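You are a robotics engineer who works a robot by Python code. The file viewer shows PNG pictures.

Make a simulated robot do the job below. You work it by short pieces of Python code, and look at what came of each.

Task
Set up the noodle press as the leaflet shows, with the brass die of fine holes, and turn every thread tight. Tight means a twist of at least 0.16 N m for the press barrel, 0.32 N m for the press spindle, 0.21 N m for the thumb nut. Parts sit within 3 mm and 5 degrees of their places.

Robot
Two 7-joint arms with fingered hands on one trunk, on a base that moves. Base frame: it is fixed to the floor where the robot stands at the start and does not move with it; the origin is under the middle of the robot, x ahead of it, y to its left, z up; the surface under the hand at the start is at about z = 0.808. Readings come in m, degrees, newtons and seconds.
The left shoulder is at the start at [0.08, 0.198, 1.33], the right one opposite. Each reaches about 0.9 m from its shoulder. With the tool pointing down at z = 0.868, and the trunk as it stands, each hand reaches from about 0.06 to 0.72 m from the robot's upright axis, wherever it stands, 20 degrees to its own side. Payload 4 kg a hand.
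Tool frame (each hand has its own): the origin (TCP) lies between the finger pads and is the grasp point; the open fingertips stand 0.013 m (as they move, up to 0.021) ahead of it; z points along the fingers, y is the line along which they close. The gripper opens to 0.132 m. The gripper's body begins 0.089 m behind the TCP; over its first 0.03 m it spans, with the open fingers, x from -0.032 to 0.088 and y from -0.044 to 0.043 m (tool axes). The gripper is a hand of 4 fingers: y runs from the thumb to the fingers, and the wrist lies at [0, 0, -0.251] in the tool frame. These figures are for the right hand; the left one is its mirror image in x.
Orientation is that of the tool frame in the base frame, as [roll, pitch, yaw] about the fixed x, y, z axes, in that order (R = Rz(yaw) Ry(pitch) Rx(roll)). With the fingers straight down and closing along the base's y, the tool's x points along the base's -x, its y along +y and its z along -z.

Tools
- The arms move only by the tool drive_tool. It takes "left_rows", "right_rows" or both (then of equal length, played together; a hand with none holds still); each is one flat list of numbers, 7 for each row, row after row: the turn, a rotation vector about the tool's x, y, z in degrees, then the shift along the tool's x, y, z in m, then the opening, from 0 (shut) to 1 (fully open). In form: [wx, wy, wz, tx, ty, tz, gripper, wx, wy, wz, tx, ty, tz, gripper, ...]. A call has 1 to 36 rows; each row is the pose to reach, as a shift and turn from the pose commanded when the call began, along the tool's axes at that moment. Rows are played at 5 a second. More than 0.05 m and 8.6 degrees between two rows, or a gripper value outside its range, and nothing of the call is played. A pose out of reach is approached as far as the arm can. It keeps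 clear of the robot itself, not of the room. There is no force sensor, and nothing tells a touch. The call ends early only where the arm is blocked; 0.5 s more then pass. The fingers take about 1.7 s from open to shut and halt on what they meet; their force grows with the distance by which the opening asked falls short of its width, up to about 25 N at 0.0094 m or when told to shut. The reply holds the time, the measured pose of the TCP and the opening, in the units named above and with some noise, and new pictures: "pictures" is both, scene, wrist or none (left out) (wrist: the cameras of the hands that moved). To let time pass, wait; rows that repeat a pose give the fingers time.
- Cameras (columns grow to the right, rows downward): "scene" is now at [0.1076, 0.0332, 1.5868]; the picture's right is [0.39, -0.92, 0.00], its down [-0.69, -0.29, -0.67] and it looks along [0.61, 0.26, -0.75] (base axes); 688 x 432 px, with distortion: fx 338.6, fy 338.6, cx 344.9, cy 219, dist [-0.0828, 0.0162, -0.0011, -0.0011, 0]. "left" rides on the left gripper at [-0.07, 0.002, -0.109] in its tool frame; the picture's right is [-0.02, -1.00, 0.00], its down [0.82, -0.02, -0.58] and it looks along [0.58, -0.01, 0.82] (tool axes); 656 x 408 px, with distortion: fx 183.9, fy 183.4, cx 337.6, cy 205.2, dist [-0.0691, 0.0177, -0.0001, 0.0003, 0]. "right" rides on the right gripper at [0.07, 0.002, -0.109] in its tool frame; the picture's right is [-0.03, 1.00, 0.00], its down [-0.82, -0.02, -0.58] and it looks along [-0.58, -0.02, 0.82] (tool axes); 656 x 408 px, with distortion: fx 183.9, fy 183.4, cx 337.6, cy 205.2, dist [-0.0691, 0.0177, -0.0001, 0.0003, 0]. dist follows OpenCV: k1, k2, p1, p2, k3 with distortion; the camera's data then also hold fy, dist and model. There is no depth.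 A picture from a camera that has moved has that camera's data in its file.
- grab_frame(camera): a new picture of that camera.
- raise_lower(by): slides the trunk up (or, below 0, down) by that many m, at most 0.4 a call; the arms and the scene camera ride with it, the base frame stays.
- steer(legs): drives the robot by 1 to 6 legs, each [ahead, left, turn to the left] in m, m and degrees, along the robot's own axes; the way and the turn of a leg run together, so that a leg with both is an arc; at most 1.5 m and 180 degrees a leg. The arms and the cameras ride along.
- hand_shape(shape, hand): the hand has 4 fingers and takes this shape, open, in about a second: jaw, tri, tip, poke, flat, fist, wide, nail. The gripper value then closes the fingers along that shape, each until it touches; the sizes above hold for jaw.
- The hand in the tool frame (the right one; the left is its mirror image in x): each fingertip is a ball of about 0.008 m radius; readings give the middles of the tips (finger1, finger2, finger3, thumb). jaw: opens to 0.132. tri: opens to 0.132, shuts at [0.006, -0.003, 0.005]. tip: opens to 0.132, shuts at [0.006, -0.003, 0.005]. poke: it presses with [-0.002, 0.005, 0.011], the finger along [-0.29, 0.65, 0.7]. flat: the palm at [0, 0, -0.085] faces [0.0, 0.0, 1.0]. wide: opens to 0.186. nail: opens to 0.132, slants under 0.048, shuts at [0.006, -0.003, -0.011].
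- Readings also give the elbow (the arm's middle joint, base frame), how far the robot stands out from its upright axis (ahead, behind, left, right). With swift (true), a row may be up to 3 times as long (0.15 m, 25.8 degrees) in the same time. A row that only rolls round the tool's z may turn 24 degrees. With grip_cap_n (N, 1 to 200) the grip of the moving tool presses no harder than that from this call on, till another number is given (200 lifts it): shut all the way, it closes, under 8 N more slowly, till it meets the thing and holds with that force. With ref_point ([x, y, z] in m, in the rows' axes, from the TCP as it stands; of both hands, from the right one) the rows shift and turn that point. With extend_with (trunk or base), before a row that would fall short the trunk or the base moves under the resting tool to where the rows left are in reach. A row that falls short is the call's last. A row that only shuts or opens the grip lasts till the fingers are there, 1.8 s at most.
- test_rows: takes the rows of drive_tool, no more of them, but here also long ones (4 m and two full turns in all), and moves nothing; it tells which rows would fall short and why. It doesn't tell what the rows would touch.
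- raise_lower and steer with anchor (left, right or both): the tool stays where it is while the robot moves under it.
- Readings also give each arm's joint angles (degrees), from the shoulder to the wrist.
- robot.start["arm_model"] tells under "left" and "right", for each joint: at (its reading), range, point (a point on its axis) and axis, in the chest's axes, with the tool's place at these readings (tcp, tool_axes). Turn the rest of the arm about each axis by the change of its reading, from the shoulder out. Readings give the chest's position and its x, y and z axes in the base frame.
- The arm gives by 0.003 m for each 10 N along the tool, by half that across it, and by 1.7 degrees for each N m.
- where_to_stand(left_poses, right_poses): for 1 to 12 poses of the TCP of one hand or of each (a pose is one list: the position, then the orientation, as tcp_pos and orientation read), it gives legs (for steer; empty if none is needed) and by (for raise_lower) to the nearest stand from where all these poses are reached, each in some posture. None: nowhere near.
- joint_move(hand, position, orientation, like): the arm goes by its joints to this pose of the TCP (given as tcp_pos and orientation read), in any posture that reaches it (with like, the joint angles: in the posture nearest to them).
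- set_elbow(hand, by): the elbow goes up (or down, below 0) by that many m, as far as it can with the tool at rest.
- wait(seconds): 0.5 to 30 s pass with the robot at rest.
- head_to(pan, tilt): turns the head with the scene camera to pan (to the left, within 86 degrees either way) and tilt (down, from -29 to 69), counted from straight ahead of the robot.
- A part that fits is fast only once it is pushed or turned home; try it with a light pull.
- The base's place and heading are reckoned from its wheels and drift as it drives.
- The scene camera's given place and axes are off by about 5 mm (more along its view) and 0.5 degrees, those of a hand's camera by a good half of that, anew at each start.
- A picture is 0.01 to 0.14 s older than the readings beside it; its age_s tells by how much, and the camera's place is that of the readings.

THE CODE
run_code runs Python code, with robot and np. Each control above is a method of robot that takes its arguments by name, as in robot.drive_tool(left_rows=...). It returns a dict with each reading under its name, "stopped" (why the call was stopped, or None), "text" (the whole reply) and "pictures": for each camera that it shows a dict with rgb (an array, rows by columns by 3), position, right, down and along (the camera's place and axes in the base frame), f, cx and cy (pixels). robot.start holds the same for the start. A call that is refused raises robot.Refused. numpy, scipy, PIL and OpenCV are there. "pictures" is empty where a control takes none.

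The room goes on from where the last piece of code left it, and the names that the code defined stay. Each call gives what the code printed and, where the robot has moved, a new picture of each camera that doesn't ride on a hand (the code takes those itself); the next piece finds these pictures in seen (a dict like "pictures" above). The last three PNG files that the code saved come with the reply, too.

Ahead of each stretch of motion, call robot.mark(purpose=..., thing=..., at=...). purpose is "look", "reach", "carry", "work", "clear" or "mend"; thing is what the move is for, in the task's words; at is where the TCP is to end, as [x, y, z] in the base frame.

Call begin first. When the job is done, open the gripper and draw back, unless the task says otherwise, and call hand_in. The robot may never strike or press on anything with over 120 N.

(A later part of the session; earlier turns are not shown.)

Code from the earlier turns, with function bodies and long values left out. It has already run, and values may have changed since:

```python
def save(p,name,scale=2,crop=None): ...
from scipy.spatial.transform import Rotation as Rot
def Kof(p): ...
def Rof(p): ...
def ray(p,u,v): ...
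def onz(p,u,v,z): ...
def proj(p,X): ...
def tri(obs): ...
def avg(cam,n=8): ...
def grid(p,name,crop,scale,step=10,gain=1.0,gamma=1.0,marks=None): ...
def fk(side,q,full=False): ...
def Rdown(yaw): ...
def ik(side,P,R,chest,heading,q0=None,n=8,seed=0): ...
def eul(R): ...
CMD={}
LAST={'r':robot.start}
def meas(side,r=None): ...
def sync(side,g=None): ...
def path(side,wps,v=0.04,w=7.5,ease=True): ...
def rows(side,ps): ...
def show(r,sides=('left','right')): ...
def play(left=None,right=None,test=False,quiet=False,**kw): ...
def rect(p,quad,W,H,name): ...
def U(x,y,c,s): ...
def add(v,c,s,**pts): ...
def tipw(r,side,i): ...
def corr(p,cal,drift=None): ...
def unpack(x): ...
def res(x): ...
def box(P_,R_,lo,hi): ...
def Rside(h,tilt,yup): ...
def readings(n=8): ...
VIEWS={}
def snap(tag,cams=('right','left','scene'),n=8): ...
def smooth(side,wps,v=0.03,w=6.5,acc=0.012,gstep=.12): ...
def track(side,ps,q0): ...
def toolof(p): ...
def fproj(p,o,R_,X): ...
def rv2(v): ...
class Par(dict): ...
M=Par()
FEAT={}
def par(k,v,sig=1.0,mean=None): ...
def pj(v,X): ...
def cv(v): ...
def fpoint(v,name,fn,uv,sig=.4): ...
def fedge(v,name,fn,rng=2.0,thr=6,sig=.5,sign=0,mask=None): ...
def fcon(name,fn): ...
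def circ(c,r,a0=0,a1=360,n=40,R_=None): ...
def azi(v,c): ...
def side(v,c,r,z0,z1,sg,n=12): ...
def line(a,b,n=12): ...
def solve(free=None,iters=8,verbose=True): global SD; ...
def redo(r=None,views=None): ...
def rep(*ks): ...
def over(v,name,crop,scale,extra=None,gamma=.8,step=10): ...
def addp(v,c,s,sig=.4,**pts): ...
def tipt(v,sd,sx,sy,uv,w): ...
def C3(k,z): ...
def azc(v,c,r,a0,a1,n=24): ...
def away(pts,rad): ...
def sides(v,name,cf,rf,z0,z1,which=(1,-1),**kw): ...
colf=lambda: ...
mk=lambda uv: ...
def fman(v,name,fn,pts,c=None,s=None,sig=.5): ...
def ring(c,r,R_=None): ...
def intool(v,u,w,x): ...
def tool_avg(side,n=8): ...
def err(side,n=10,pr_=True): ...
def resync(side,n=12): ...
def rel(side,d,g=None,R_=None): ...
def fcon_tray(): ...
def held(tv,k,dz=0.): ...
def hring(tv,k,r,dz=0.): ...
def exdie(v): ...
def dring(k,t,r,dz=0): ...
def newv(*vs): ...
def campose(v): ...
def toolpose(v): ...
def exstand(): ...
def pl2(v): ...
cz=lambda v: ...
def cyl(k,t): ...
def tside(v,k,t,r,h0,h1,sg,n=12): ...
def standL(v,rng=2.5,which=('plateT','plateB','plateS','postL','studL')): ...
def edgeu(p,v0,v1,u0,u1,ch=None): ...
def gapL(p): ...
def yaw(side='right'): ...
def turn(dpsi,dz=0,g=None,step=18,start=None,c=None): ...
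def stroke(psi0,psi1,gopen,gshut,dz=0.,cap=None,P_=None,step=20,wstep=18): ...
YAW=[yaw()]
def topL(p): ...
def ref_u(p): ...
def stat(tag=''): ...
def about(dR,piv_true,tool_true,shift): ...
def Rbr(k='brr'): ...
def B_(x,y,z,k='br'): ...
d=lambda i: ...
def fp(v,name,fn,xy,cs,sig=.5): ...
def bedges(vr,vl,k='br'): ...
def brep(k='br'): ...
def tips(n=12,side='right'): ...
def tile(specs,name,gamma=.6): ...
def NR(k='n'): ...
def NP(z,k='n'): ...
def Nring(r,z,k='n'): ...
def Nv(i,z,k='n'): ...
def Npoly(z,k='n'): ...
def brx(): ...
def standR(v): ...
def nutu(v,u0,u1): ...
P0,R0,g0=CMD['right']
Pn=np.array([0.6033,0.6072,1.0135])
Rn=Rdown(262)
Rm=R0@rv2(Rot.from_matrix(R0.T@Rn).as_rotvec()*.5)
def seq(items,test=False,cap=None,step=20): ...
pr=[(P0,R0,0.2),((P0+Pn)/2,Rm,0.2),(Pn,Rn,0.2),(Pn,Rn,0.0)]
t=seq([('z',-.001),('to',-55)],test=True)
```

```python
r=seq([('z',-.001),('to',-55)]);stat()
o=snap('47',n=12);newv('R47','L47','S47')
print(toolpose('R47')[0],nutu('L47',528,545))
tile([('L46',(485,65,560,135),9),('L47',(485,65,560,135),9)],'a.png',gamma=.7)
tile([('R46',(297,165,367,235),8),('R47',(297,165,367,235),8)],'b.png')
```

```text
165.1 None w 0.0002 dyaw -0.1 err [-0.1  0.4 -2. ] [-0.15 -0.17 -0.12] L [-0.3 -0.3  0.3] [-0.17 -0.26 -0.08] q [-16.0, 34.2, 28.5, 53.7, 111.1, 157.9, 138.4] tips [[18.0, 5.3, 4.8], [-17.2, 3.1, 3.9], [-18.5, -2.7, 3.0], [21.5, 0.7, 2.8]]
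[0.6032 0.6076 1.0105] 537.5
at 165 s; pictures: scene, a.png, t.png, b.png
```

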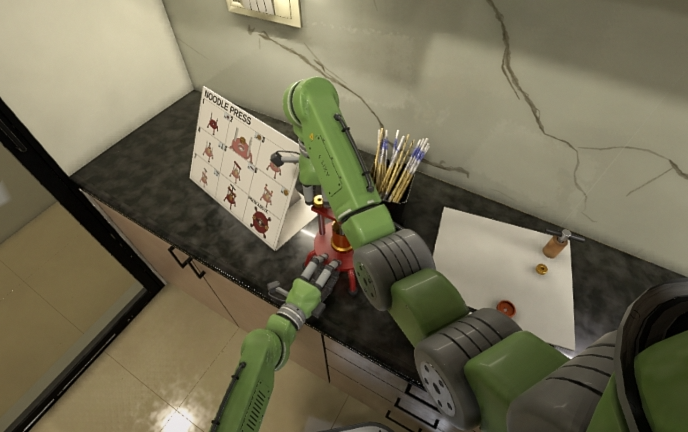

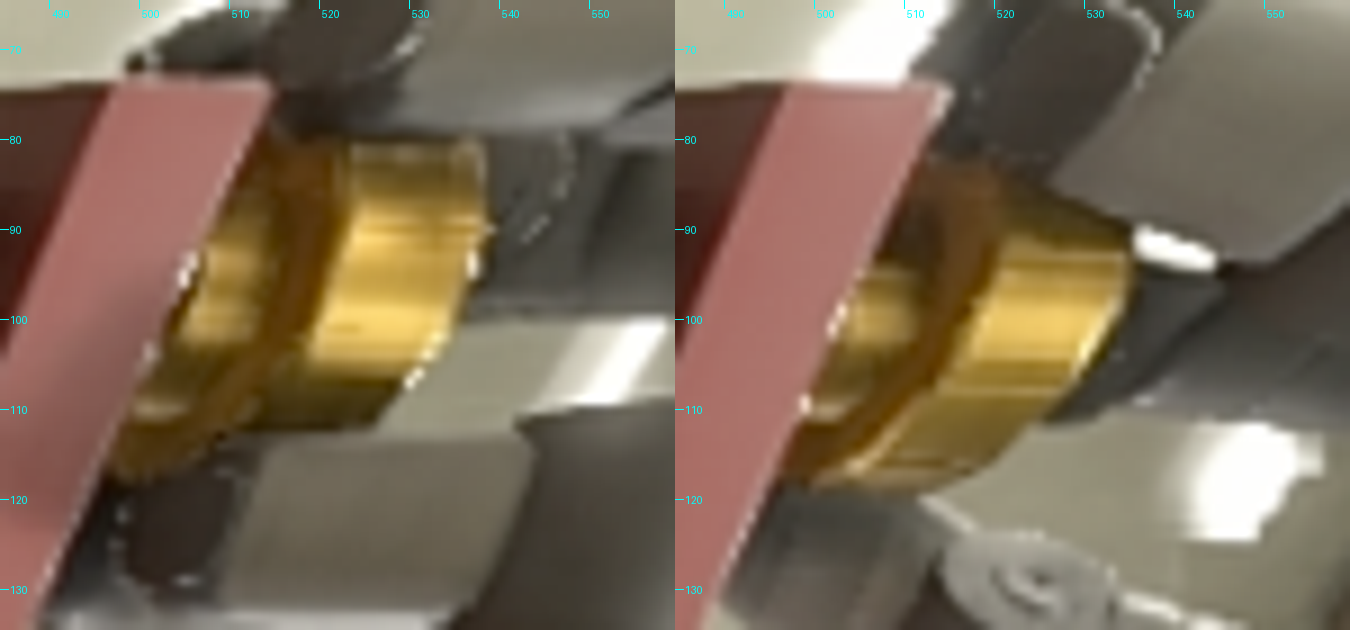

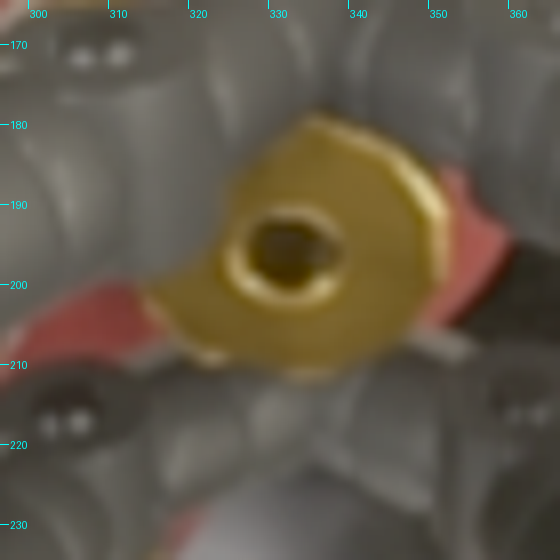

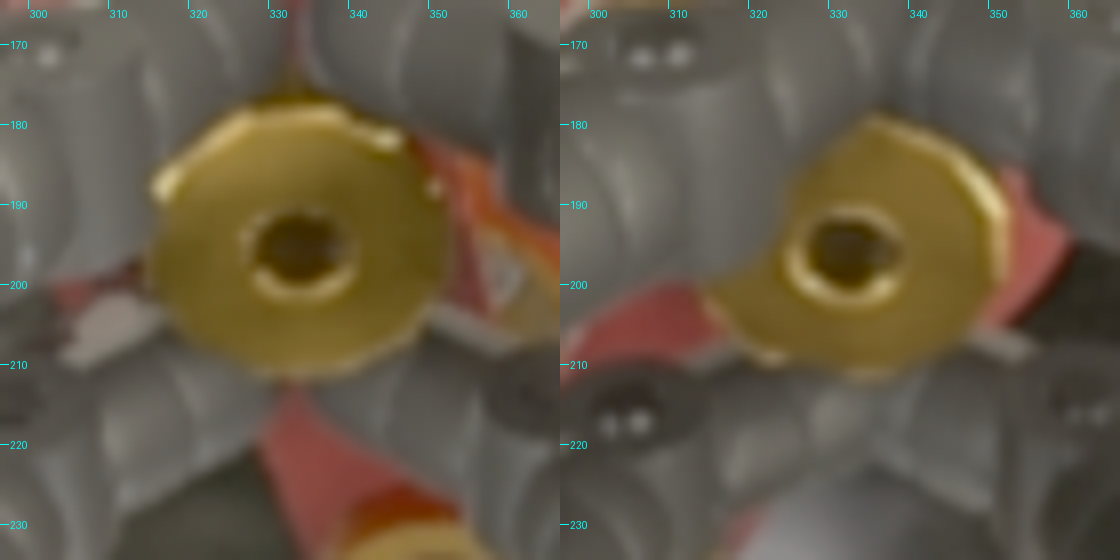

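```python
def nutu(v,u0=522,u1=542,v0=97,v1=104): return round(edgeu(VIEWS[v],v0,v1,u0,u1,np.array([-1,-.5,0.3])),2)
print([nutu(v,528,545) for v in ('L44','L45','L46','L47')])
r=seq([('g',.2),('to',262,23),('d',(0,0,-.0005)),('g',0.),('to',-55)]);stat()
o=snap('48',n=12);newv('R48','L48','S48')
print(toolpose('R48')[0],nutu('L48',525,540))
tile([('L47',(485,65,560,135),9),('L48',(485,65,560,135),9)],'a.png',gamma=.7)
tile([('R47',(297,165,367,235),8),('R48',(297,165,367,235),8)],'b.png')
```

```text
[np.float64(536.4), np.float64(534.69), np.float64(534.48), np.float64(532.74)]
 173.7 None w 0.0002 dyaw 0.0 err [-0.1  0.7 -3.1] [-0.35 -0.23 -0.02] L [-1.1  1.1 -1.4] [-0.16 -0.39  0.05] q [-16.1, 34.3, 28.7, 52.8, 112.3, 156.3, 139.7] tips [[18.1, 4.1, 4.0], [-17.1, 3.2, 3.6], [-18.5, -1.7, 4.7], [20.6, -1.9, 3.6]]
[0.6032 0.6079 1.0089] 530.91
at 174 s; pictures: scene, a.png, t.png, b.png
```

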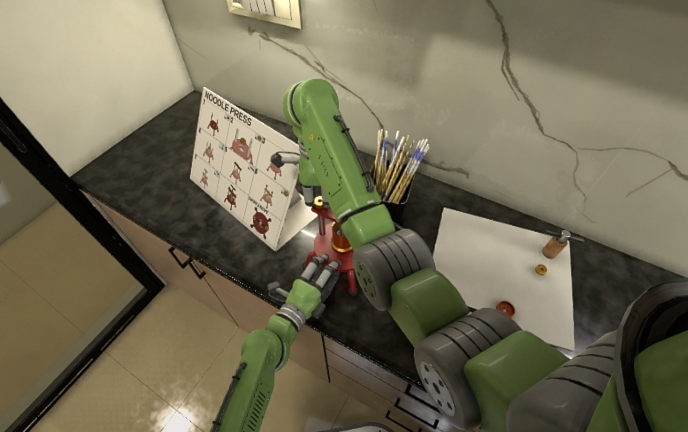

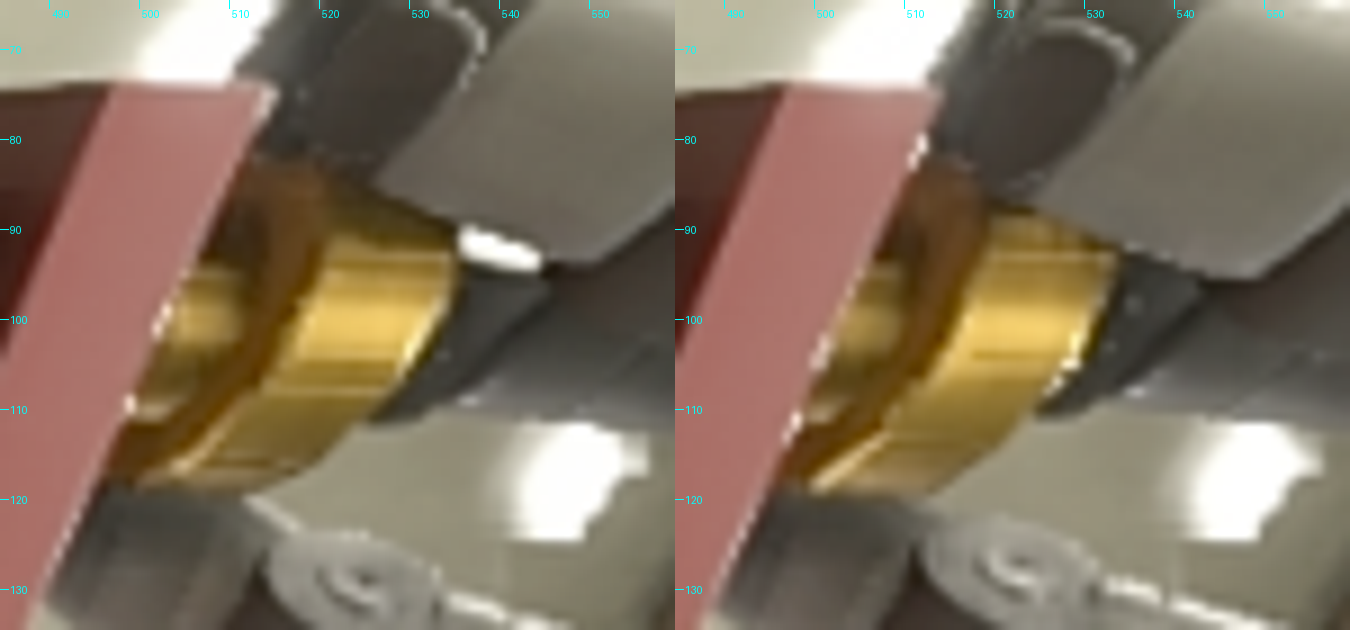

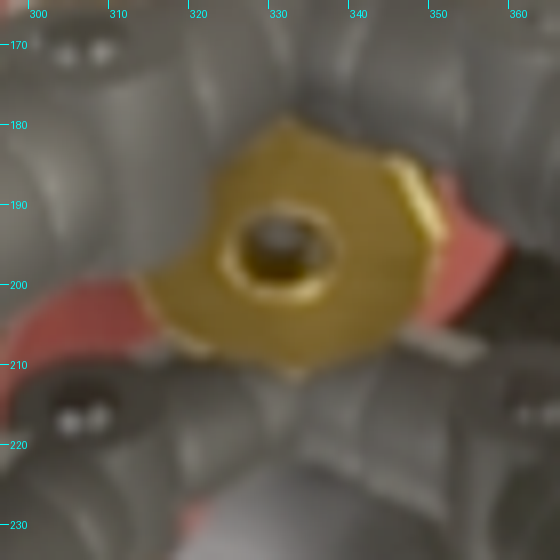

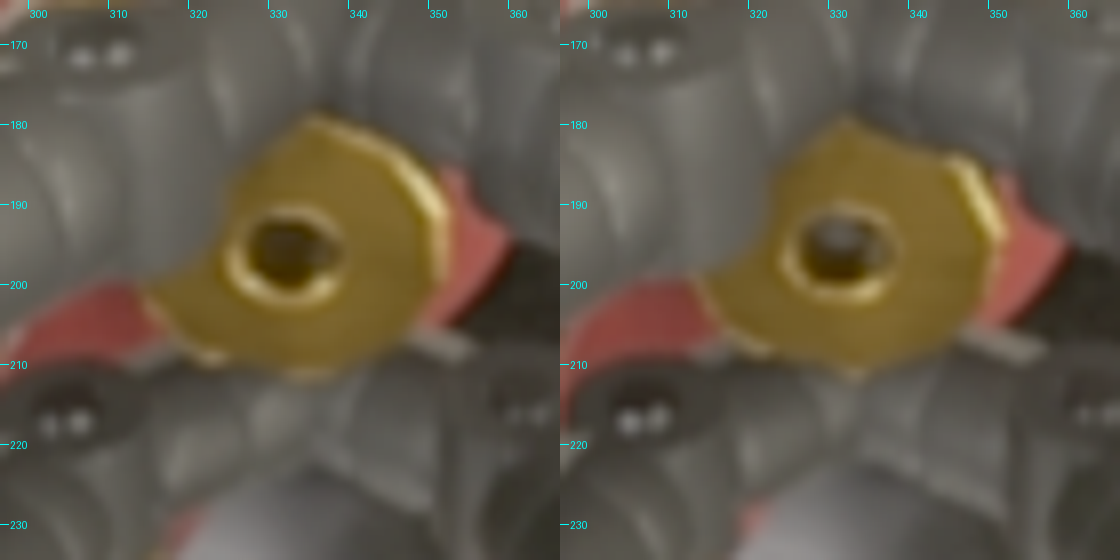

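```python
r=seq([('g',.2),('to',262,23),('d',(0,0,-.0008)),('g',0.),('to',103)]);dy,_=stat()
o=snap('49',('left','right'),n=8);print(nutu('L49',524,538))
if abs(dy)<0.3:
    r=seq([('to',-55)]);stat()
o=snap('50',n=12);newv('R50','L50','S50')
print(toolpose('R50')[0],nutu('L50',523,538))
tile([('L49',(485,65,560,135),9),('L50',(485,65,560,135),9)],'a.png',gamma=.7)
tile([('R49',(297,165,367,235),8),('R50',(297,165,367,235),8)],'b.png')
```

```text
180.9 None w 0.0002 dyaw -0.3 err [-2.   1.3 -2.8] [-0.28 -0.1  -0.28] L [-1.2  1.1 -1.4] [-0.16 -0.4   0.04] q [-16.1, 30.9, 38.4, 44.7, 117.1, 151.0, -13.3] tips [[18.1, 4.1, 4.0], [-18.3, 3.6, 4.3], [-17.9, -2.6, 3.5], [21.2, -1.8, 3.0]]
529.8
 182.9 None w 0.0002 dyaw -0.1 err [-0.8  0.3 -2.4] [-0.05 -0.18 -0.16] L [-1.2  1.  -1.5] [-0.14 -0.38  0.07] q [-16.0, 33.0, 31.5, 51.1, 113.8, 154.9, 141.1] tips [[18.1, 4.1, 4.0], [-18.3, 3.6, 4.3], [-17.6, -2.7, 2.5], [20.3, -1.0, 2.8]]
[0.6025 0.6075 1.0088] 529.36
at 183 s; pictures: scene, a.png, t.png, b.png
```

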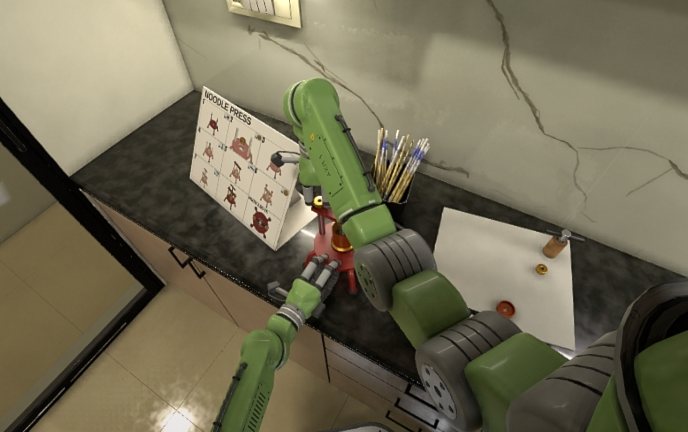

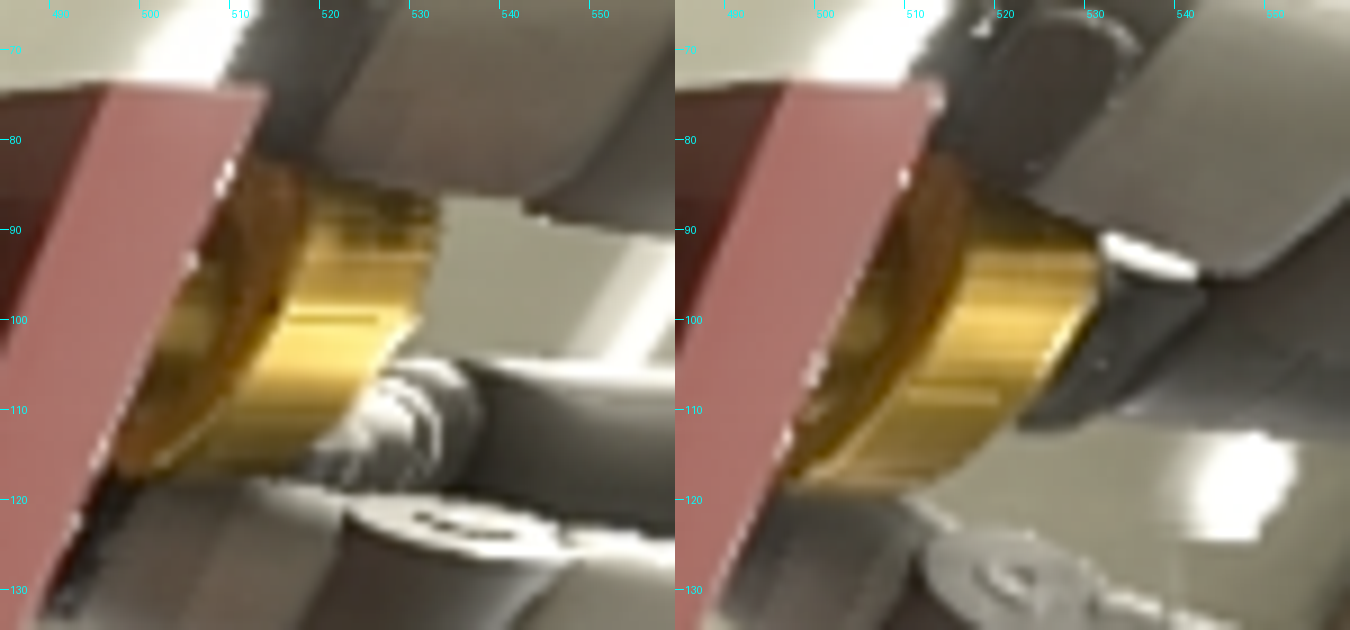

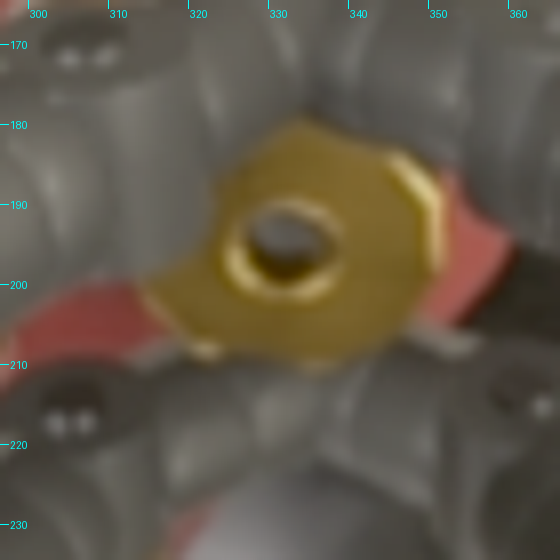

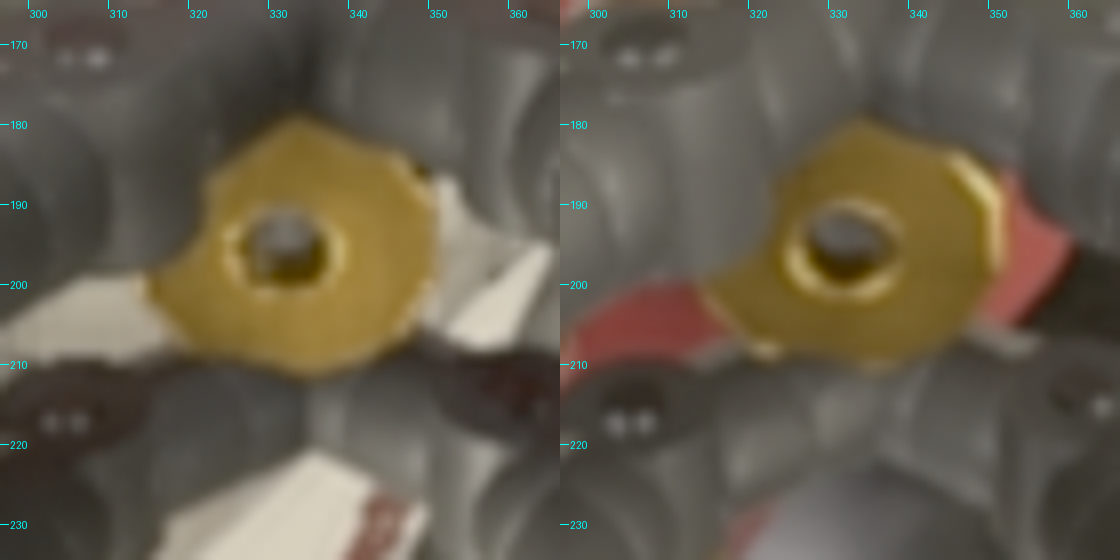

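```python
def predu(v,zb,xy=(0.6028,0.6072)):
    uv=pj(v,ring(np.r_[xy,zb+0.0164],0.0142));uv=uv[(uv[:,0]>uv[:,0].mean())&(uv[:,1]>95)&(uv[:,1]<106)];i=np.argsort(uv[:,1]);return np.interp(100.5,uv[i,1],uv[i,0])
for z in (1.004,1.0,0.9987,0.996,0.9935): print(z,predu('L42',z))
for v in ('L42','L45','L46','L47','L48','L49','L50'):
    print(v,round(edgeu(VIEWS[v],110,135,470,492,np.array([1,0,0.])),2),round(edgeu(VIEWS[v],88,100,474,488),2),round(edgeu(VIEWS[v],76,82,488,500,np.array([1,0,0.])),2))
zs=np.vstack([ring(np.r_[0.6028,0.6072,0.9935+h],r)[::3] for h,r in ((0.0164,.0142),(0.0062,.0142),(0.0062,.0089))])
M['pvL50']=M['pvL42'].copy();standL('L50',which=('plateT','plateB','plateS','postL'));solve(['pvL50'])
over('L50','a.png',(470,65,550,135),13,np.vstack([zs,brx()]))
```

```text
1.004 543.2063148502895
1.0 537.0119862451133
0.9987 535.0118107452035
0.996 530.881862973877
0.9935 527.0854321098653
L42 477.43 484.46 495.0
L45 477.46 484.46 495.01
L46 477.38 484.48 494.93
L47 477.34 484.42 494.93
L48 477.37 484.25 494.87
L49 477.16 484.11 494.67
L50 477.29 484.23 494.8
bad: [(('L50', 'plateT'), 1.85), (('L50', 'postL1'), 0.97)]
at 183 s; pictures: a.png
```

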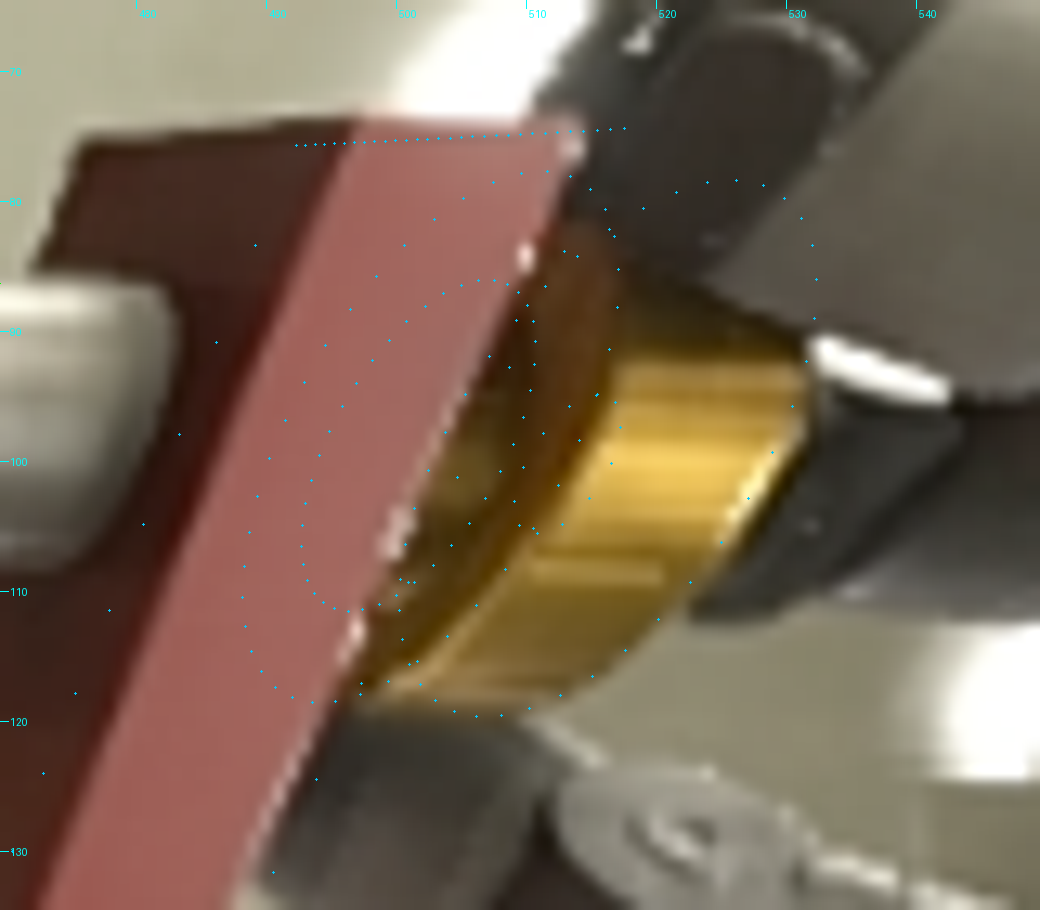

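```python
for k in [k for k in FEAT if k[0]=='L50']: FEAT.pop(k)
r=seq([('g',.2),('to',262,23),('g',0.),('to',187)]);dy,a=stat()
o=snap('51',('left','right'),n=8);print(nutu('L51',523,538))
tags=['51']
for i,ps in enumerate((112,37)):
    if dy>0.25: break
    r=seq([('to',ps)]);dy,a=stat();tg=str(52+i);tags.append(tg)
    o=snap(tg,('left','right'),n=8);print(nutu('L'+tg,522,538))
tile([('L'+t,(495,75,545,125),10) for t in tags],'a.png',gamma=.7)
tile([('R'+t,(307,170,357,220),10) for t in tags],'b.png')
```

```text
189.2 None w 0.0002 dyaw -0.3 err [-2.  -0.3 -2.2] [-0.17  0.08 -0.2 ] L [-1.1  0.8 -1.4] [-0.09 -0.37  0.  ] q [-16.0, 27.3, 52.2, 29.4, 126.1, 139.9, -88.6] tips [[18.1, 4.1, 4.0], [-18.3, 2.9, 2.9], [-18.0, -1.7, 4.0], [20.4, -2.2, 4.3]]
526.76
 190.5 None w 0.0002 dyaw -0.1 err [-2.9  1.5 -2.1] [ 0.02  0.16 -0.08] L [-1.2  1.  -1.4] [-0.1  -0.38  0.  ] q [-16.0, 30.4, 39.3, 43.9, 118.5, 149.8, -21.4] tips [[18.1, 4.1, 4.0], [-18.1, 4.3, 4.3], [-17.9, -1.9, 2.6], [21.3, -1.0, 3.9]]
533.14
 192.0 None w 0.0002 dyaw -0.4 err [ 0.7  3.  -2. ] [-0.19 -0.32 -0.53] L [-1.3  1.2 -1.5] [-0.18 -0.4   0.04] q [-16.1, 32.1, 34.1, 48.8, 114.9, 153.3, 50.9] tips [[17.7, 5.2, 4.7], [-18.1, 4.4, 5.6], [-18.1, 0.9, 3.2], [20.6, -1.1, 3.6]]
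528.0
at 192 s; pictures: scene, a.png, t.png, b.png
```

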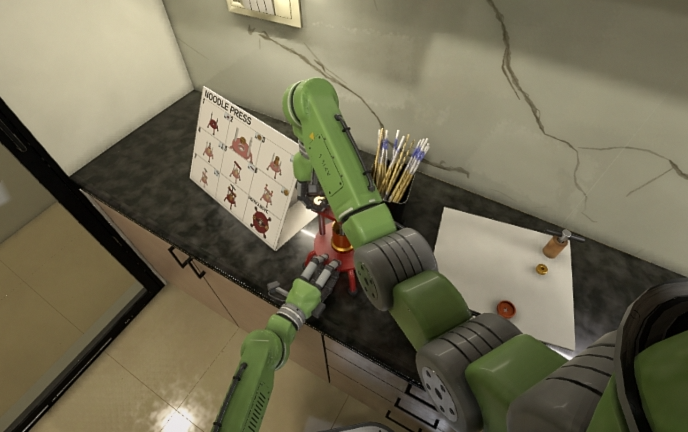

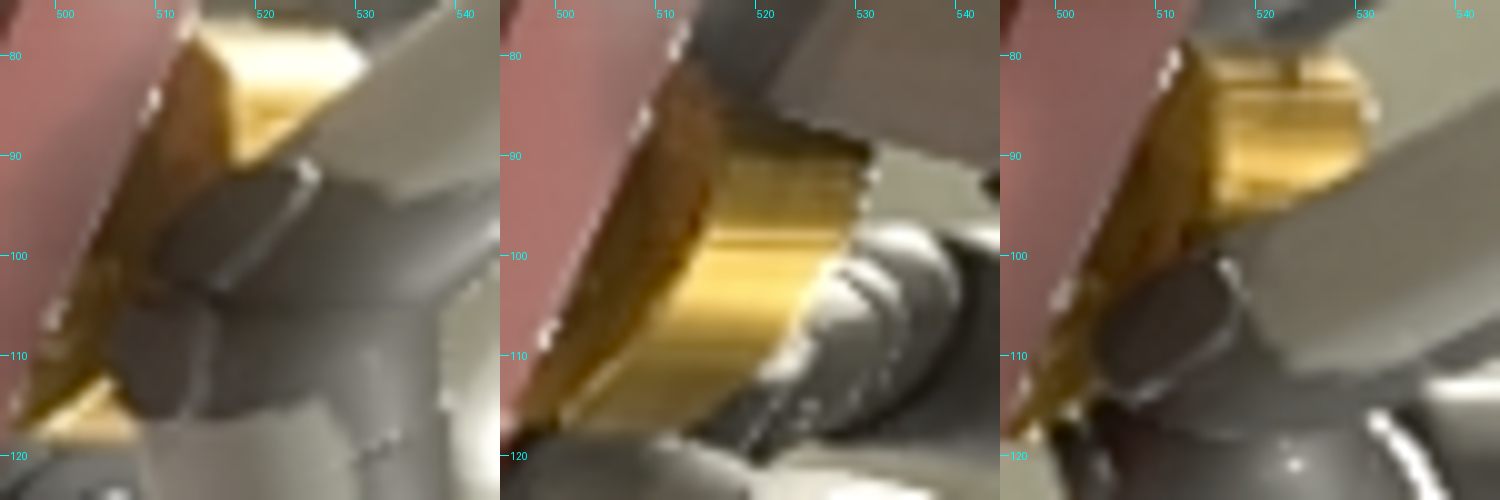

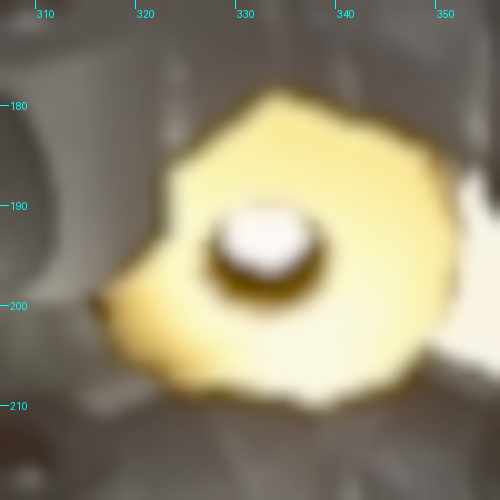

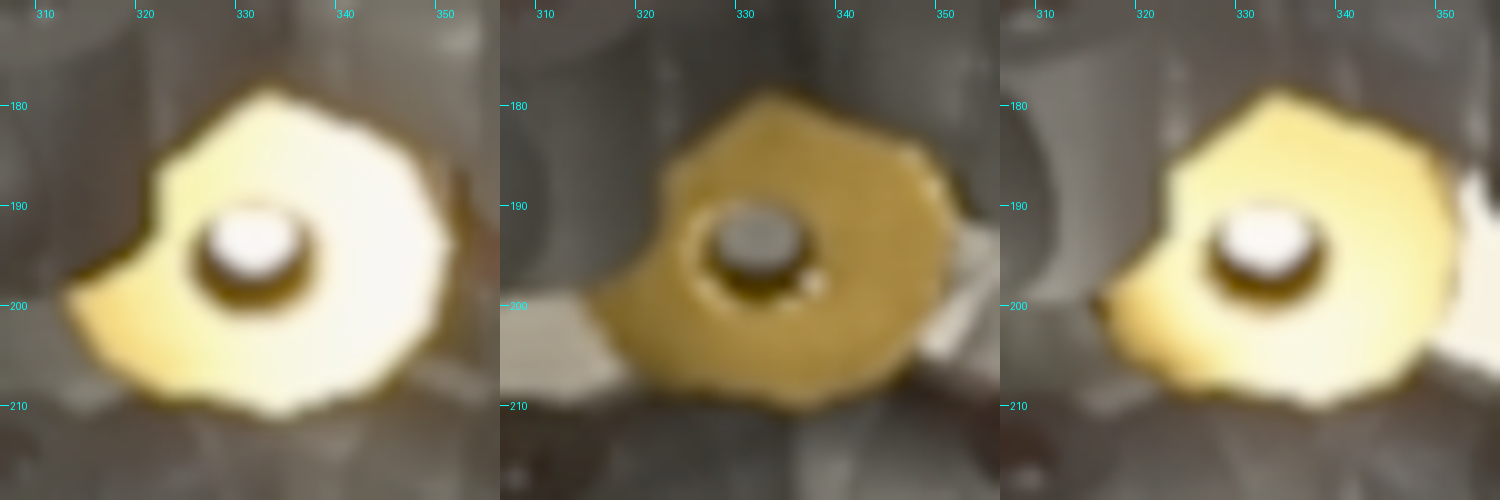

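```python
r=seq([('to',-55)]);dy,a=stat()
o=snap('54',n=12);print(nutu('L54',522,538))
tile([('L50',(495,75,545,125),12),('L54',(495,75,545,125),12)],'a.png',gamma=.7)
tile([('R50',(307,170,357,220),12),('R54',(307,170,357,220),12)],'b.png')
```

```text
193.5 None w 0.0002 dyaw -0.2 err [-0.8  0.2 -2.3] [-0.38 -0.15 -0.2 ] L [-1.2  1.1 -1.4] [-0.16 -0.4   0.06] q [-16.1, 33.2, 31.4, 50.7, 113.3, 155.3, 140.9] tips [[17.7, 5.2, 4.7], [-18.1, 4.4, 5.6], [-18.1, 0.9, 3.2], [21.1, -0.7, 4.2]]
527.45
at 193 s; pictures: scene, a.png, t.png, b.png
```

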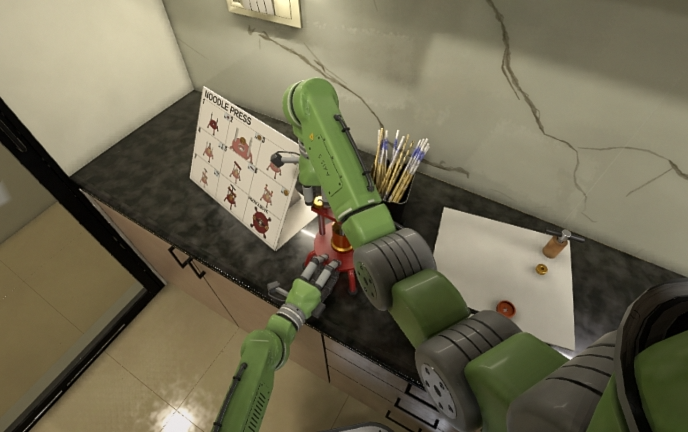

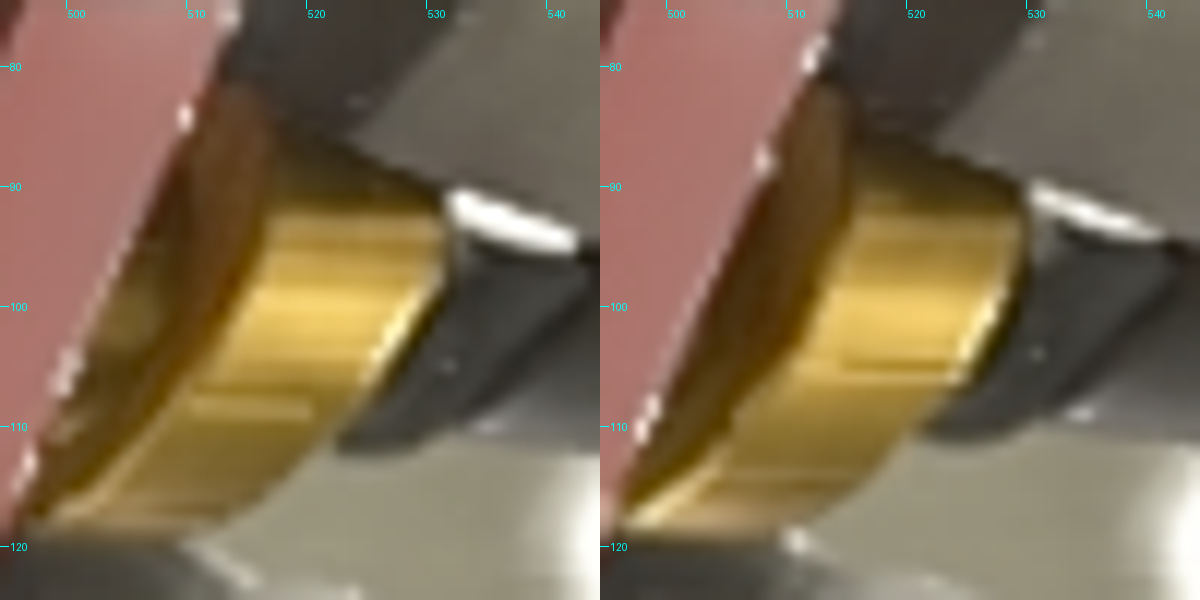

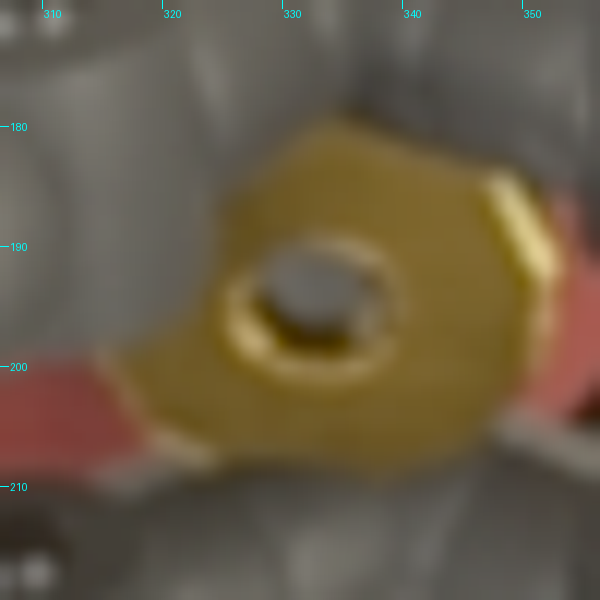

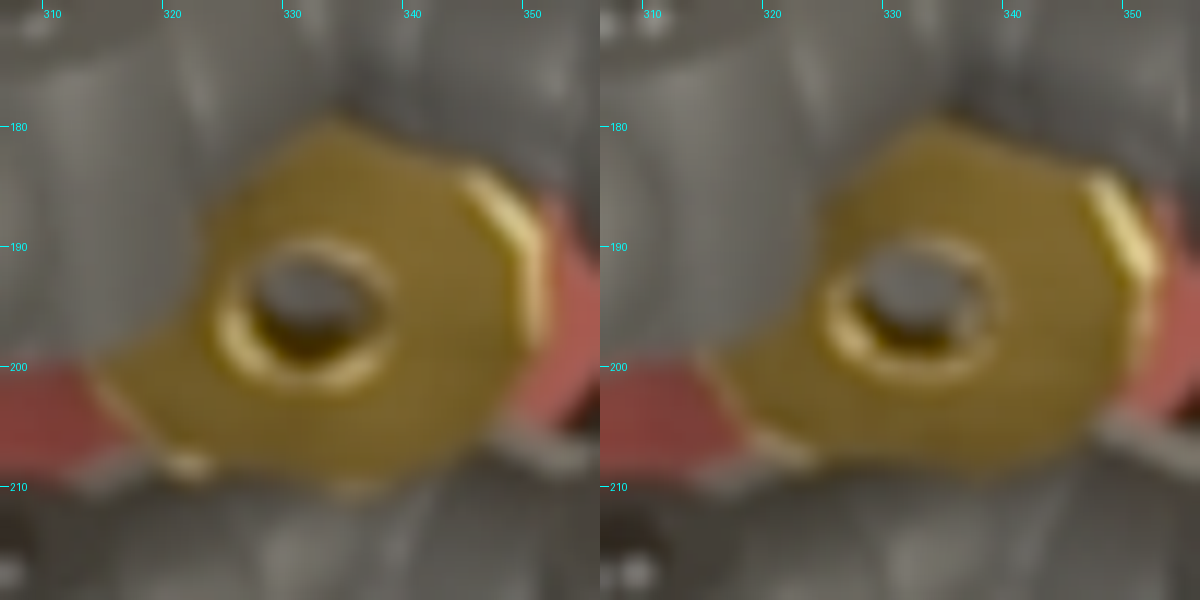

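```python
r=seq([('g',.2),('to',262,23),('g',0.)]);dy,a=stat()
o=snap('55',('left','right'),n=8);print(nutu('L55',522,538))
r=seq([('to',217,15)]);dy,a=stat()
o=snap('56',('left','right'),n=8)
tags=['55','56']
tile([('L'+t,(495,75,545,125),10) for t in tags],'a.png',gamma=.7)
tile([('R'+t,(307,170,357,220),10) for t in tags],'b.png')
```

```text
199.0 None w 0.0002 dyaw 0.1 err [-2.4  1.9 -1.6] [ 0.05 -0.48  0.1 ] L [-1.3  1.  -1.4] [-0.1  -0.39  0.02] q [-16.2, 26.6, 64.4, 11.8, 133.5, 128.5, -156.0] tips [[18.3, 7.9, 5.4], [-18.6, 8.4, 5.8], [-17.0, -7.1, 7.1], [18.8, -6.9, 6.2]]
527.6
 200.2 None w 0.0002 dyaw 0.1 err [-2.7 -0.1 -0.9] [-0.03 -0.1   0.24] L [-1.3  0.9 -1.4] [-0.09 -0.37  0.05] q [-16.1, 26.5, 58.4, 21.1, 130.1, 134.1, -114.8] tips [[17.3, 6.0, 5.3], [-17.8, 2.1, 2.4], [-17.7, -4.4, 3.8], [20.7, -0.4, 3.1]]
at 200 s; pictures: scene, a.png, t.png, b.png
```

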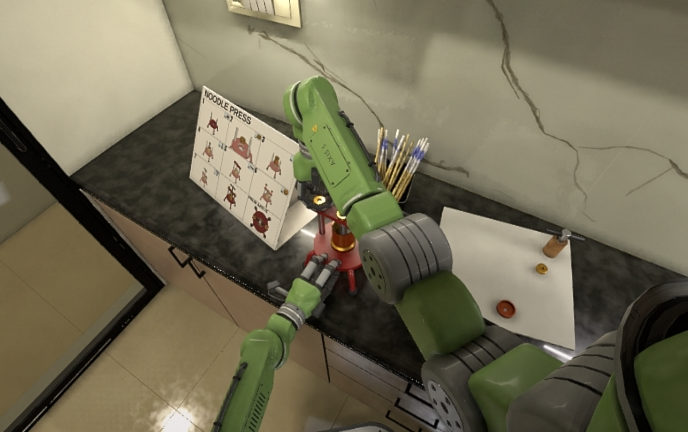

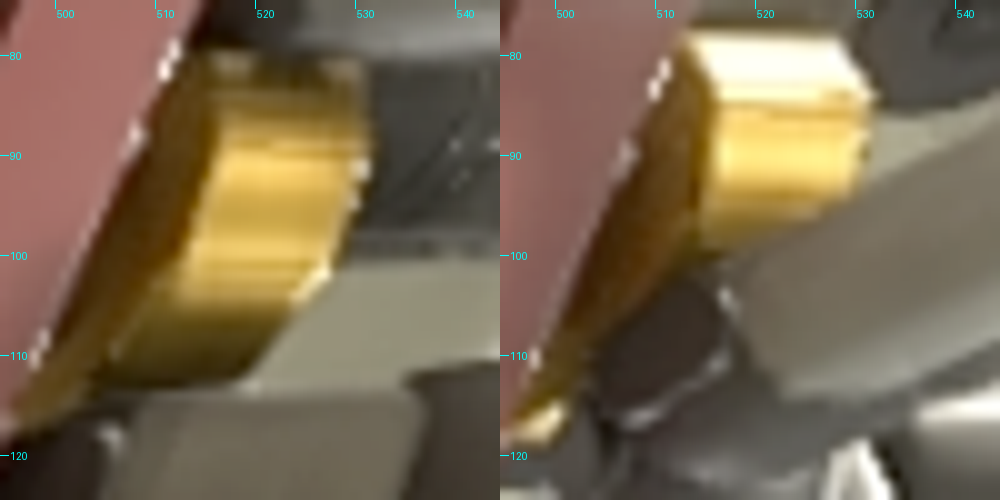

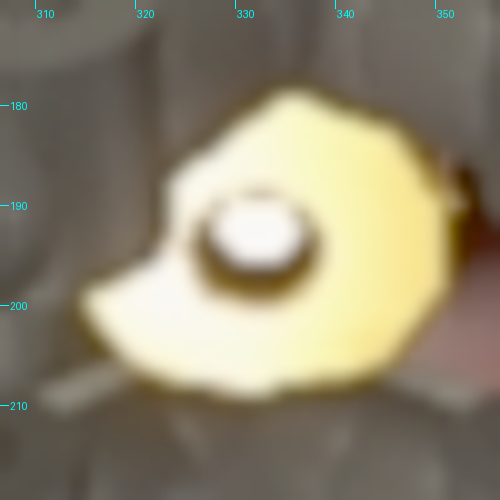

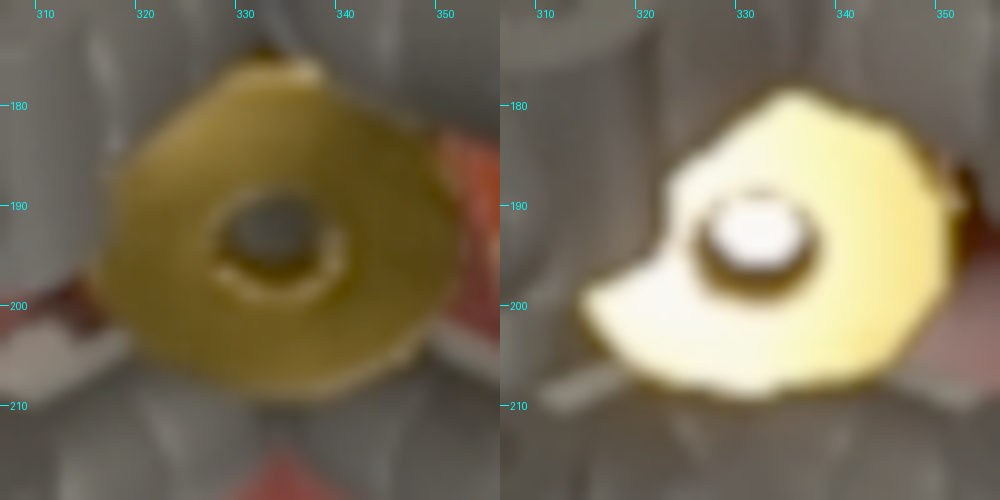

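```python
tags=[]
for i,ps in enumerate((142,97)):
    r=seq([('to',ps,15)]);dy,a=stat();tg=str(57+i);tags.append(tg)
    o=snap(tg,('left','right'),n=8)
    if dy+a>0.7: break
tile([('L'+t,(495,75,545,125),10) for t in ['52']+tags],'a.png',gamma=.7)
tile([('R'+t,(307,170,357,220),10) for t in ['56']+tags],'b.png')
```

```text
201.7 None w 0.0002 dyaw -0.3 err [-1.9  1.7 -1.5] [-0.22  0.08 -0.2 ] L [-1.3  0.9 -1.4] [-0.09 -0.38  0.04] q [-16.1, 28.7, 46.5, 35.7, 122.8, 144.1, -46.6] tips [[17.3, 6.0, 5.3], [-17.8, 2.1, 2.4], [-18.6, -2.7, 4.1], [20.7, -0.4, 3.1]]
 202.8 None w 0.0002 dyaw -0.3 err [-1.5  3.1 -2.4] [-0.26 -0.14 -0.19] L [-1.3  1.2 -1.5] [-0.19 -0.4   0.07] q [-16.2, 30.6, 38.9, 44.3, 117.6, 150.3, -6.7] tips [[17.3, 6.0, 5.3], [-17.8, 2.1, 2.4], [-18.6, -2.7, 4.1], [20.7, -0.4, 3.1]]
at 203 s; pictures: scene, a.png, t.png, b.png
```

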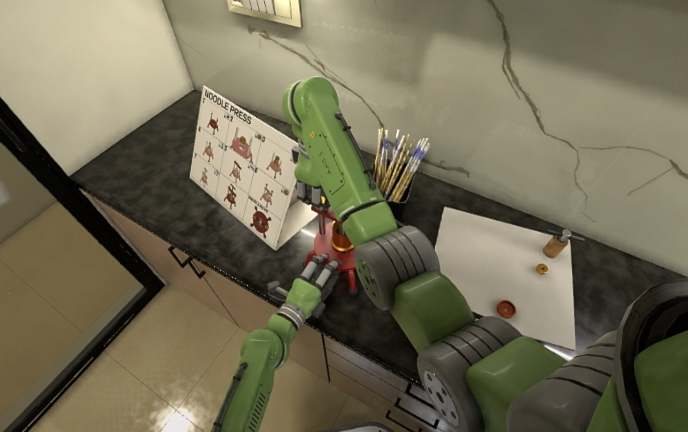

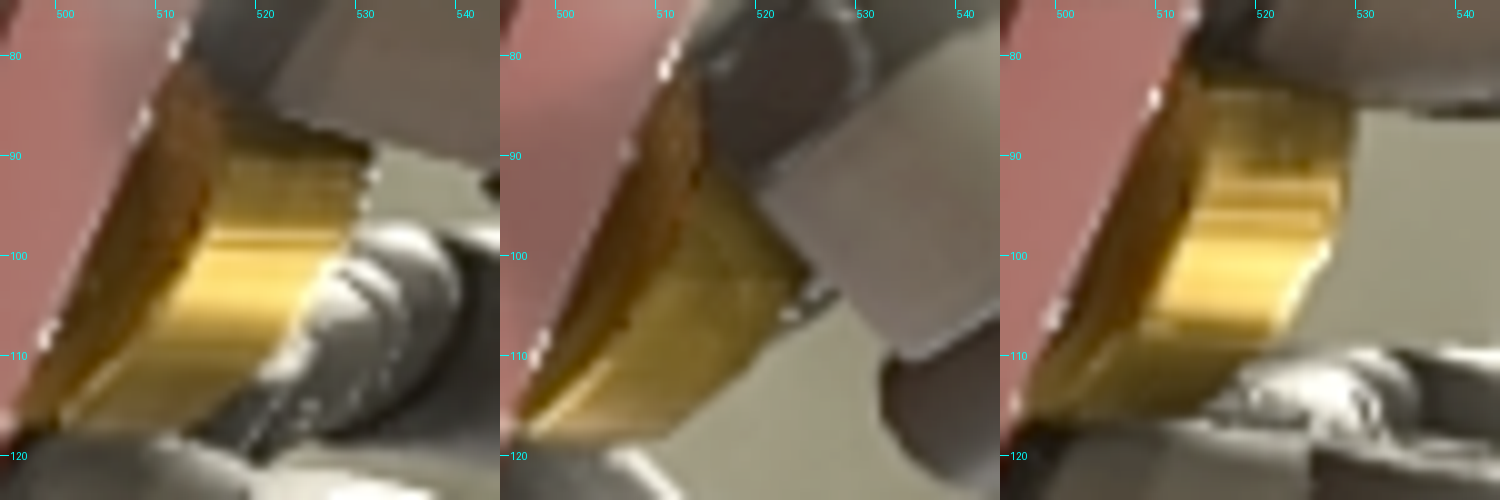

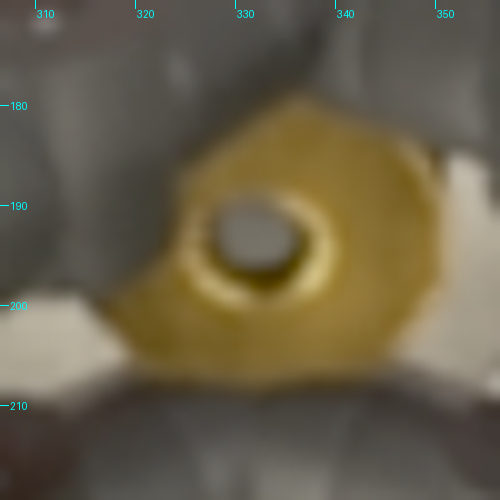

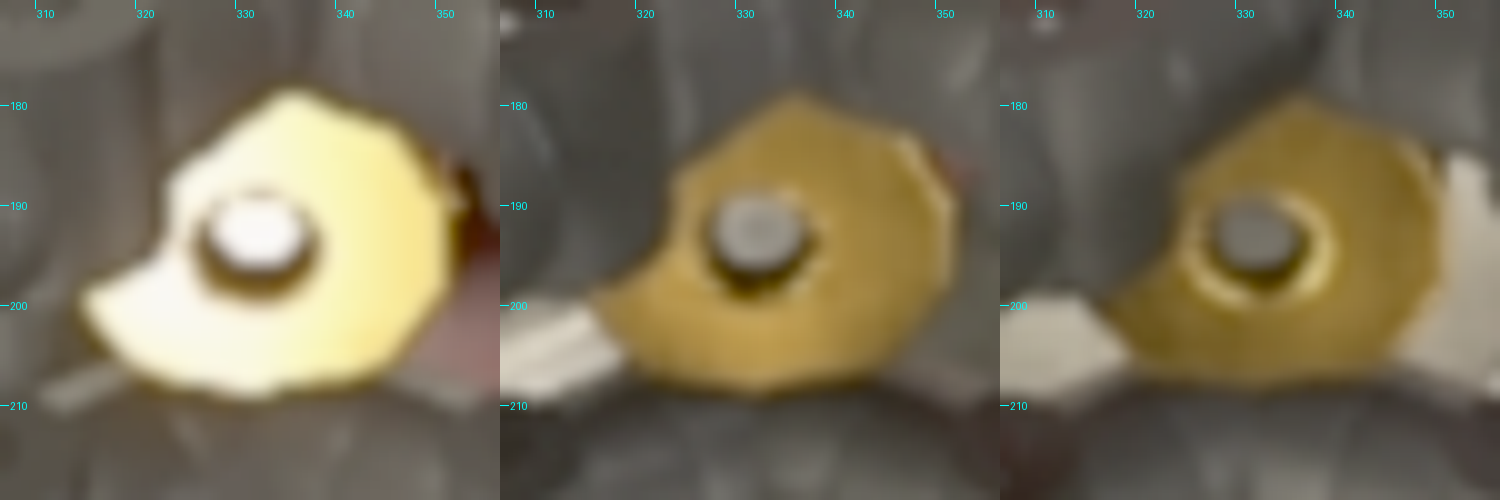

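```python
tags=[]
for i,ps in enumerate((22,-53)):
    r=seq([('to',ps,15)]);dy,a=stat();tg=str(59+i);tags.append(tg)
    o=snap(tg,('left','right'),n=8)
    if dy+a>0.2: break
print(nutu('L'+tg,521,536))
tile([('L'+t,(495,75,545,125),10) for t in ['54']+tags],'a.png',gamma=.7)
tile([('R'+t,(307,170,357,220),10) for t in ['58']+tags],'b.png')
```

```text
204.3 None w 0.0002 dyaw 0.0 err [ 0.2  3.4 -2.1] [-0.18 -0.22  0.02] L [-1.5  1.2 -1.5] [-0.18 -0.41  0.07] q [-16.1, 33.1, 31.0, 51.1, 114.2, 154.2, 64.6] tips [[17.7, 5.2, 5.2], [-17.8, 4.7, 2.5], [-18.4, -0.9, 3.2], [20.7, -0.4, 3.1]]
 205.7 None w 0.0002 dyaw 0.0 err [ 1.1  0.5 -0.9] [ 0.16 -0.27 -0.06] L [-1.4  1.2 -1.5] [-0.18 -0.39  0.09] q [-15.9, 34.2, 28.3, 53.6, 112.6, 156.2, 137.8] tips [[18.2, 6.9, 6.2], [-18.1, 5.8, 3.2], [-17.8, 0.8, 2.1], [20.8, 2.7, 1.8]]
526.46
at 206 s; pictures: scene, a.png, t.png, b.png
```

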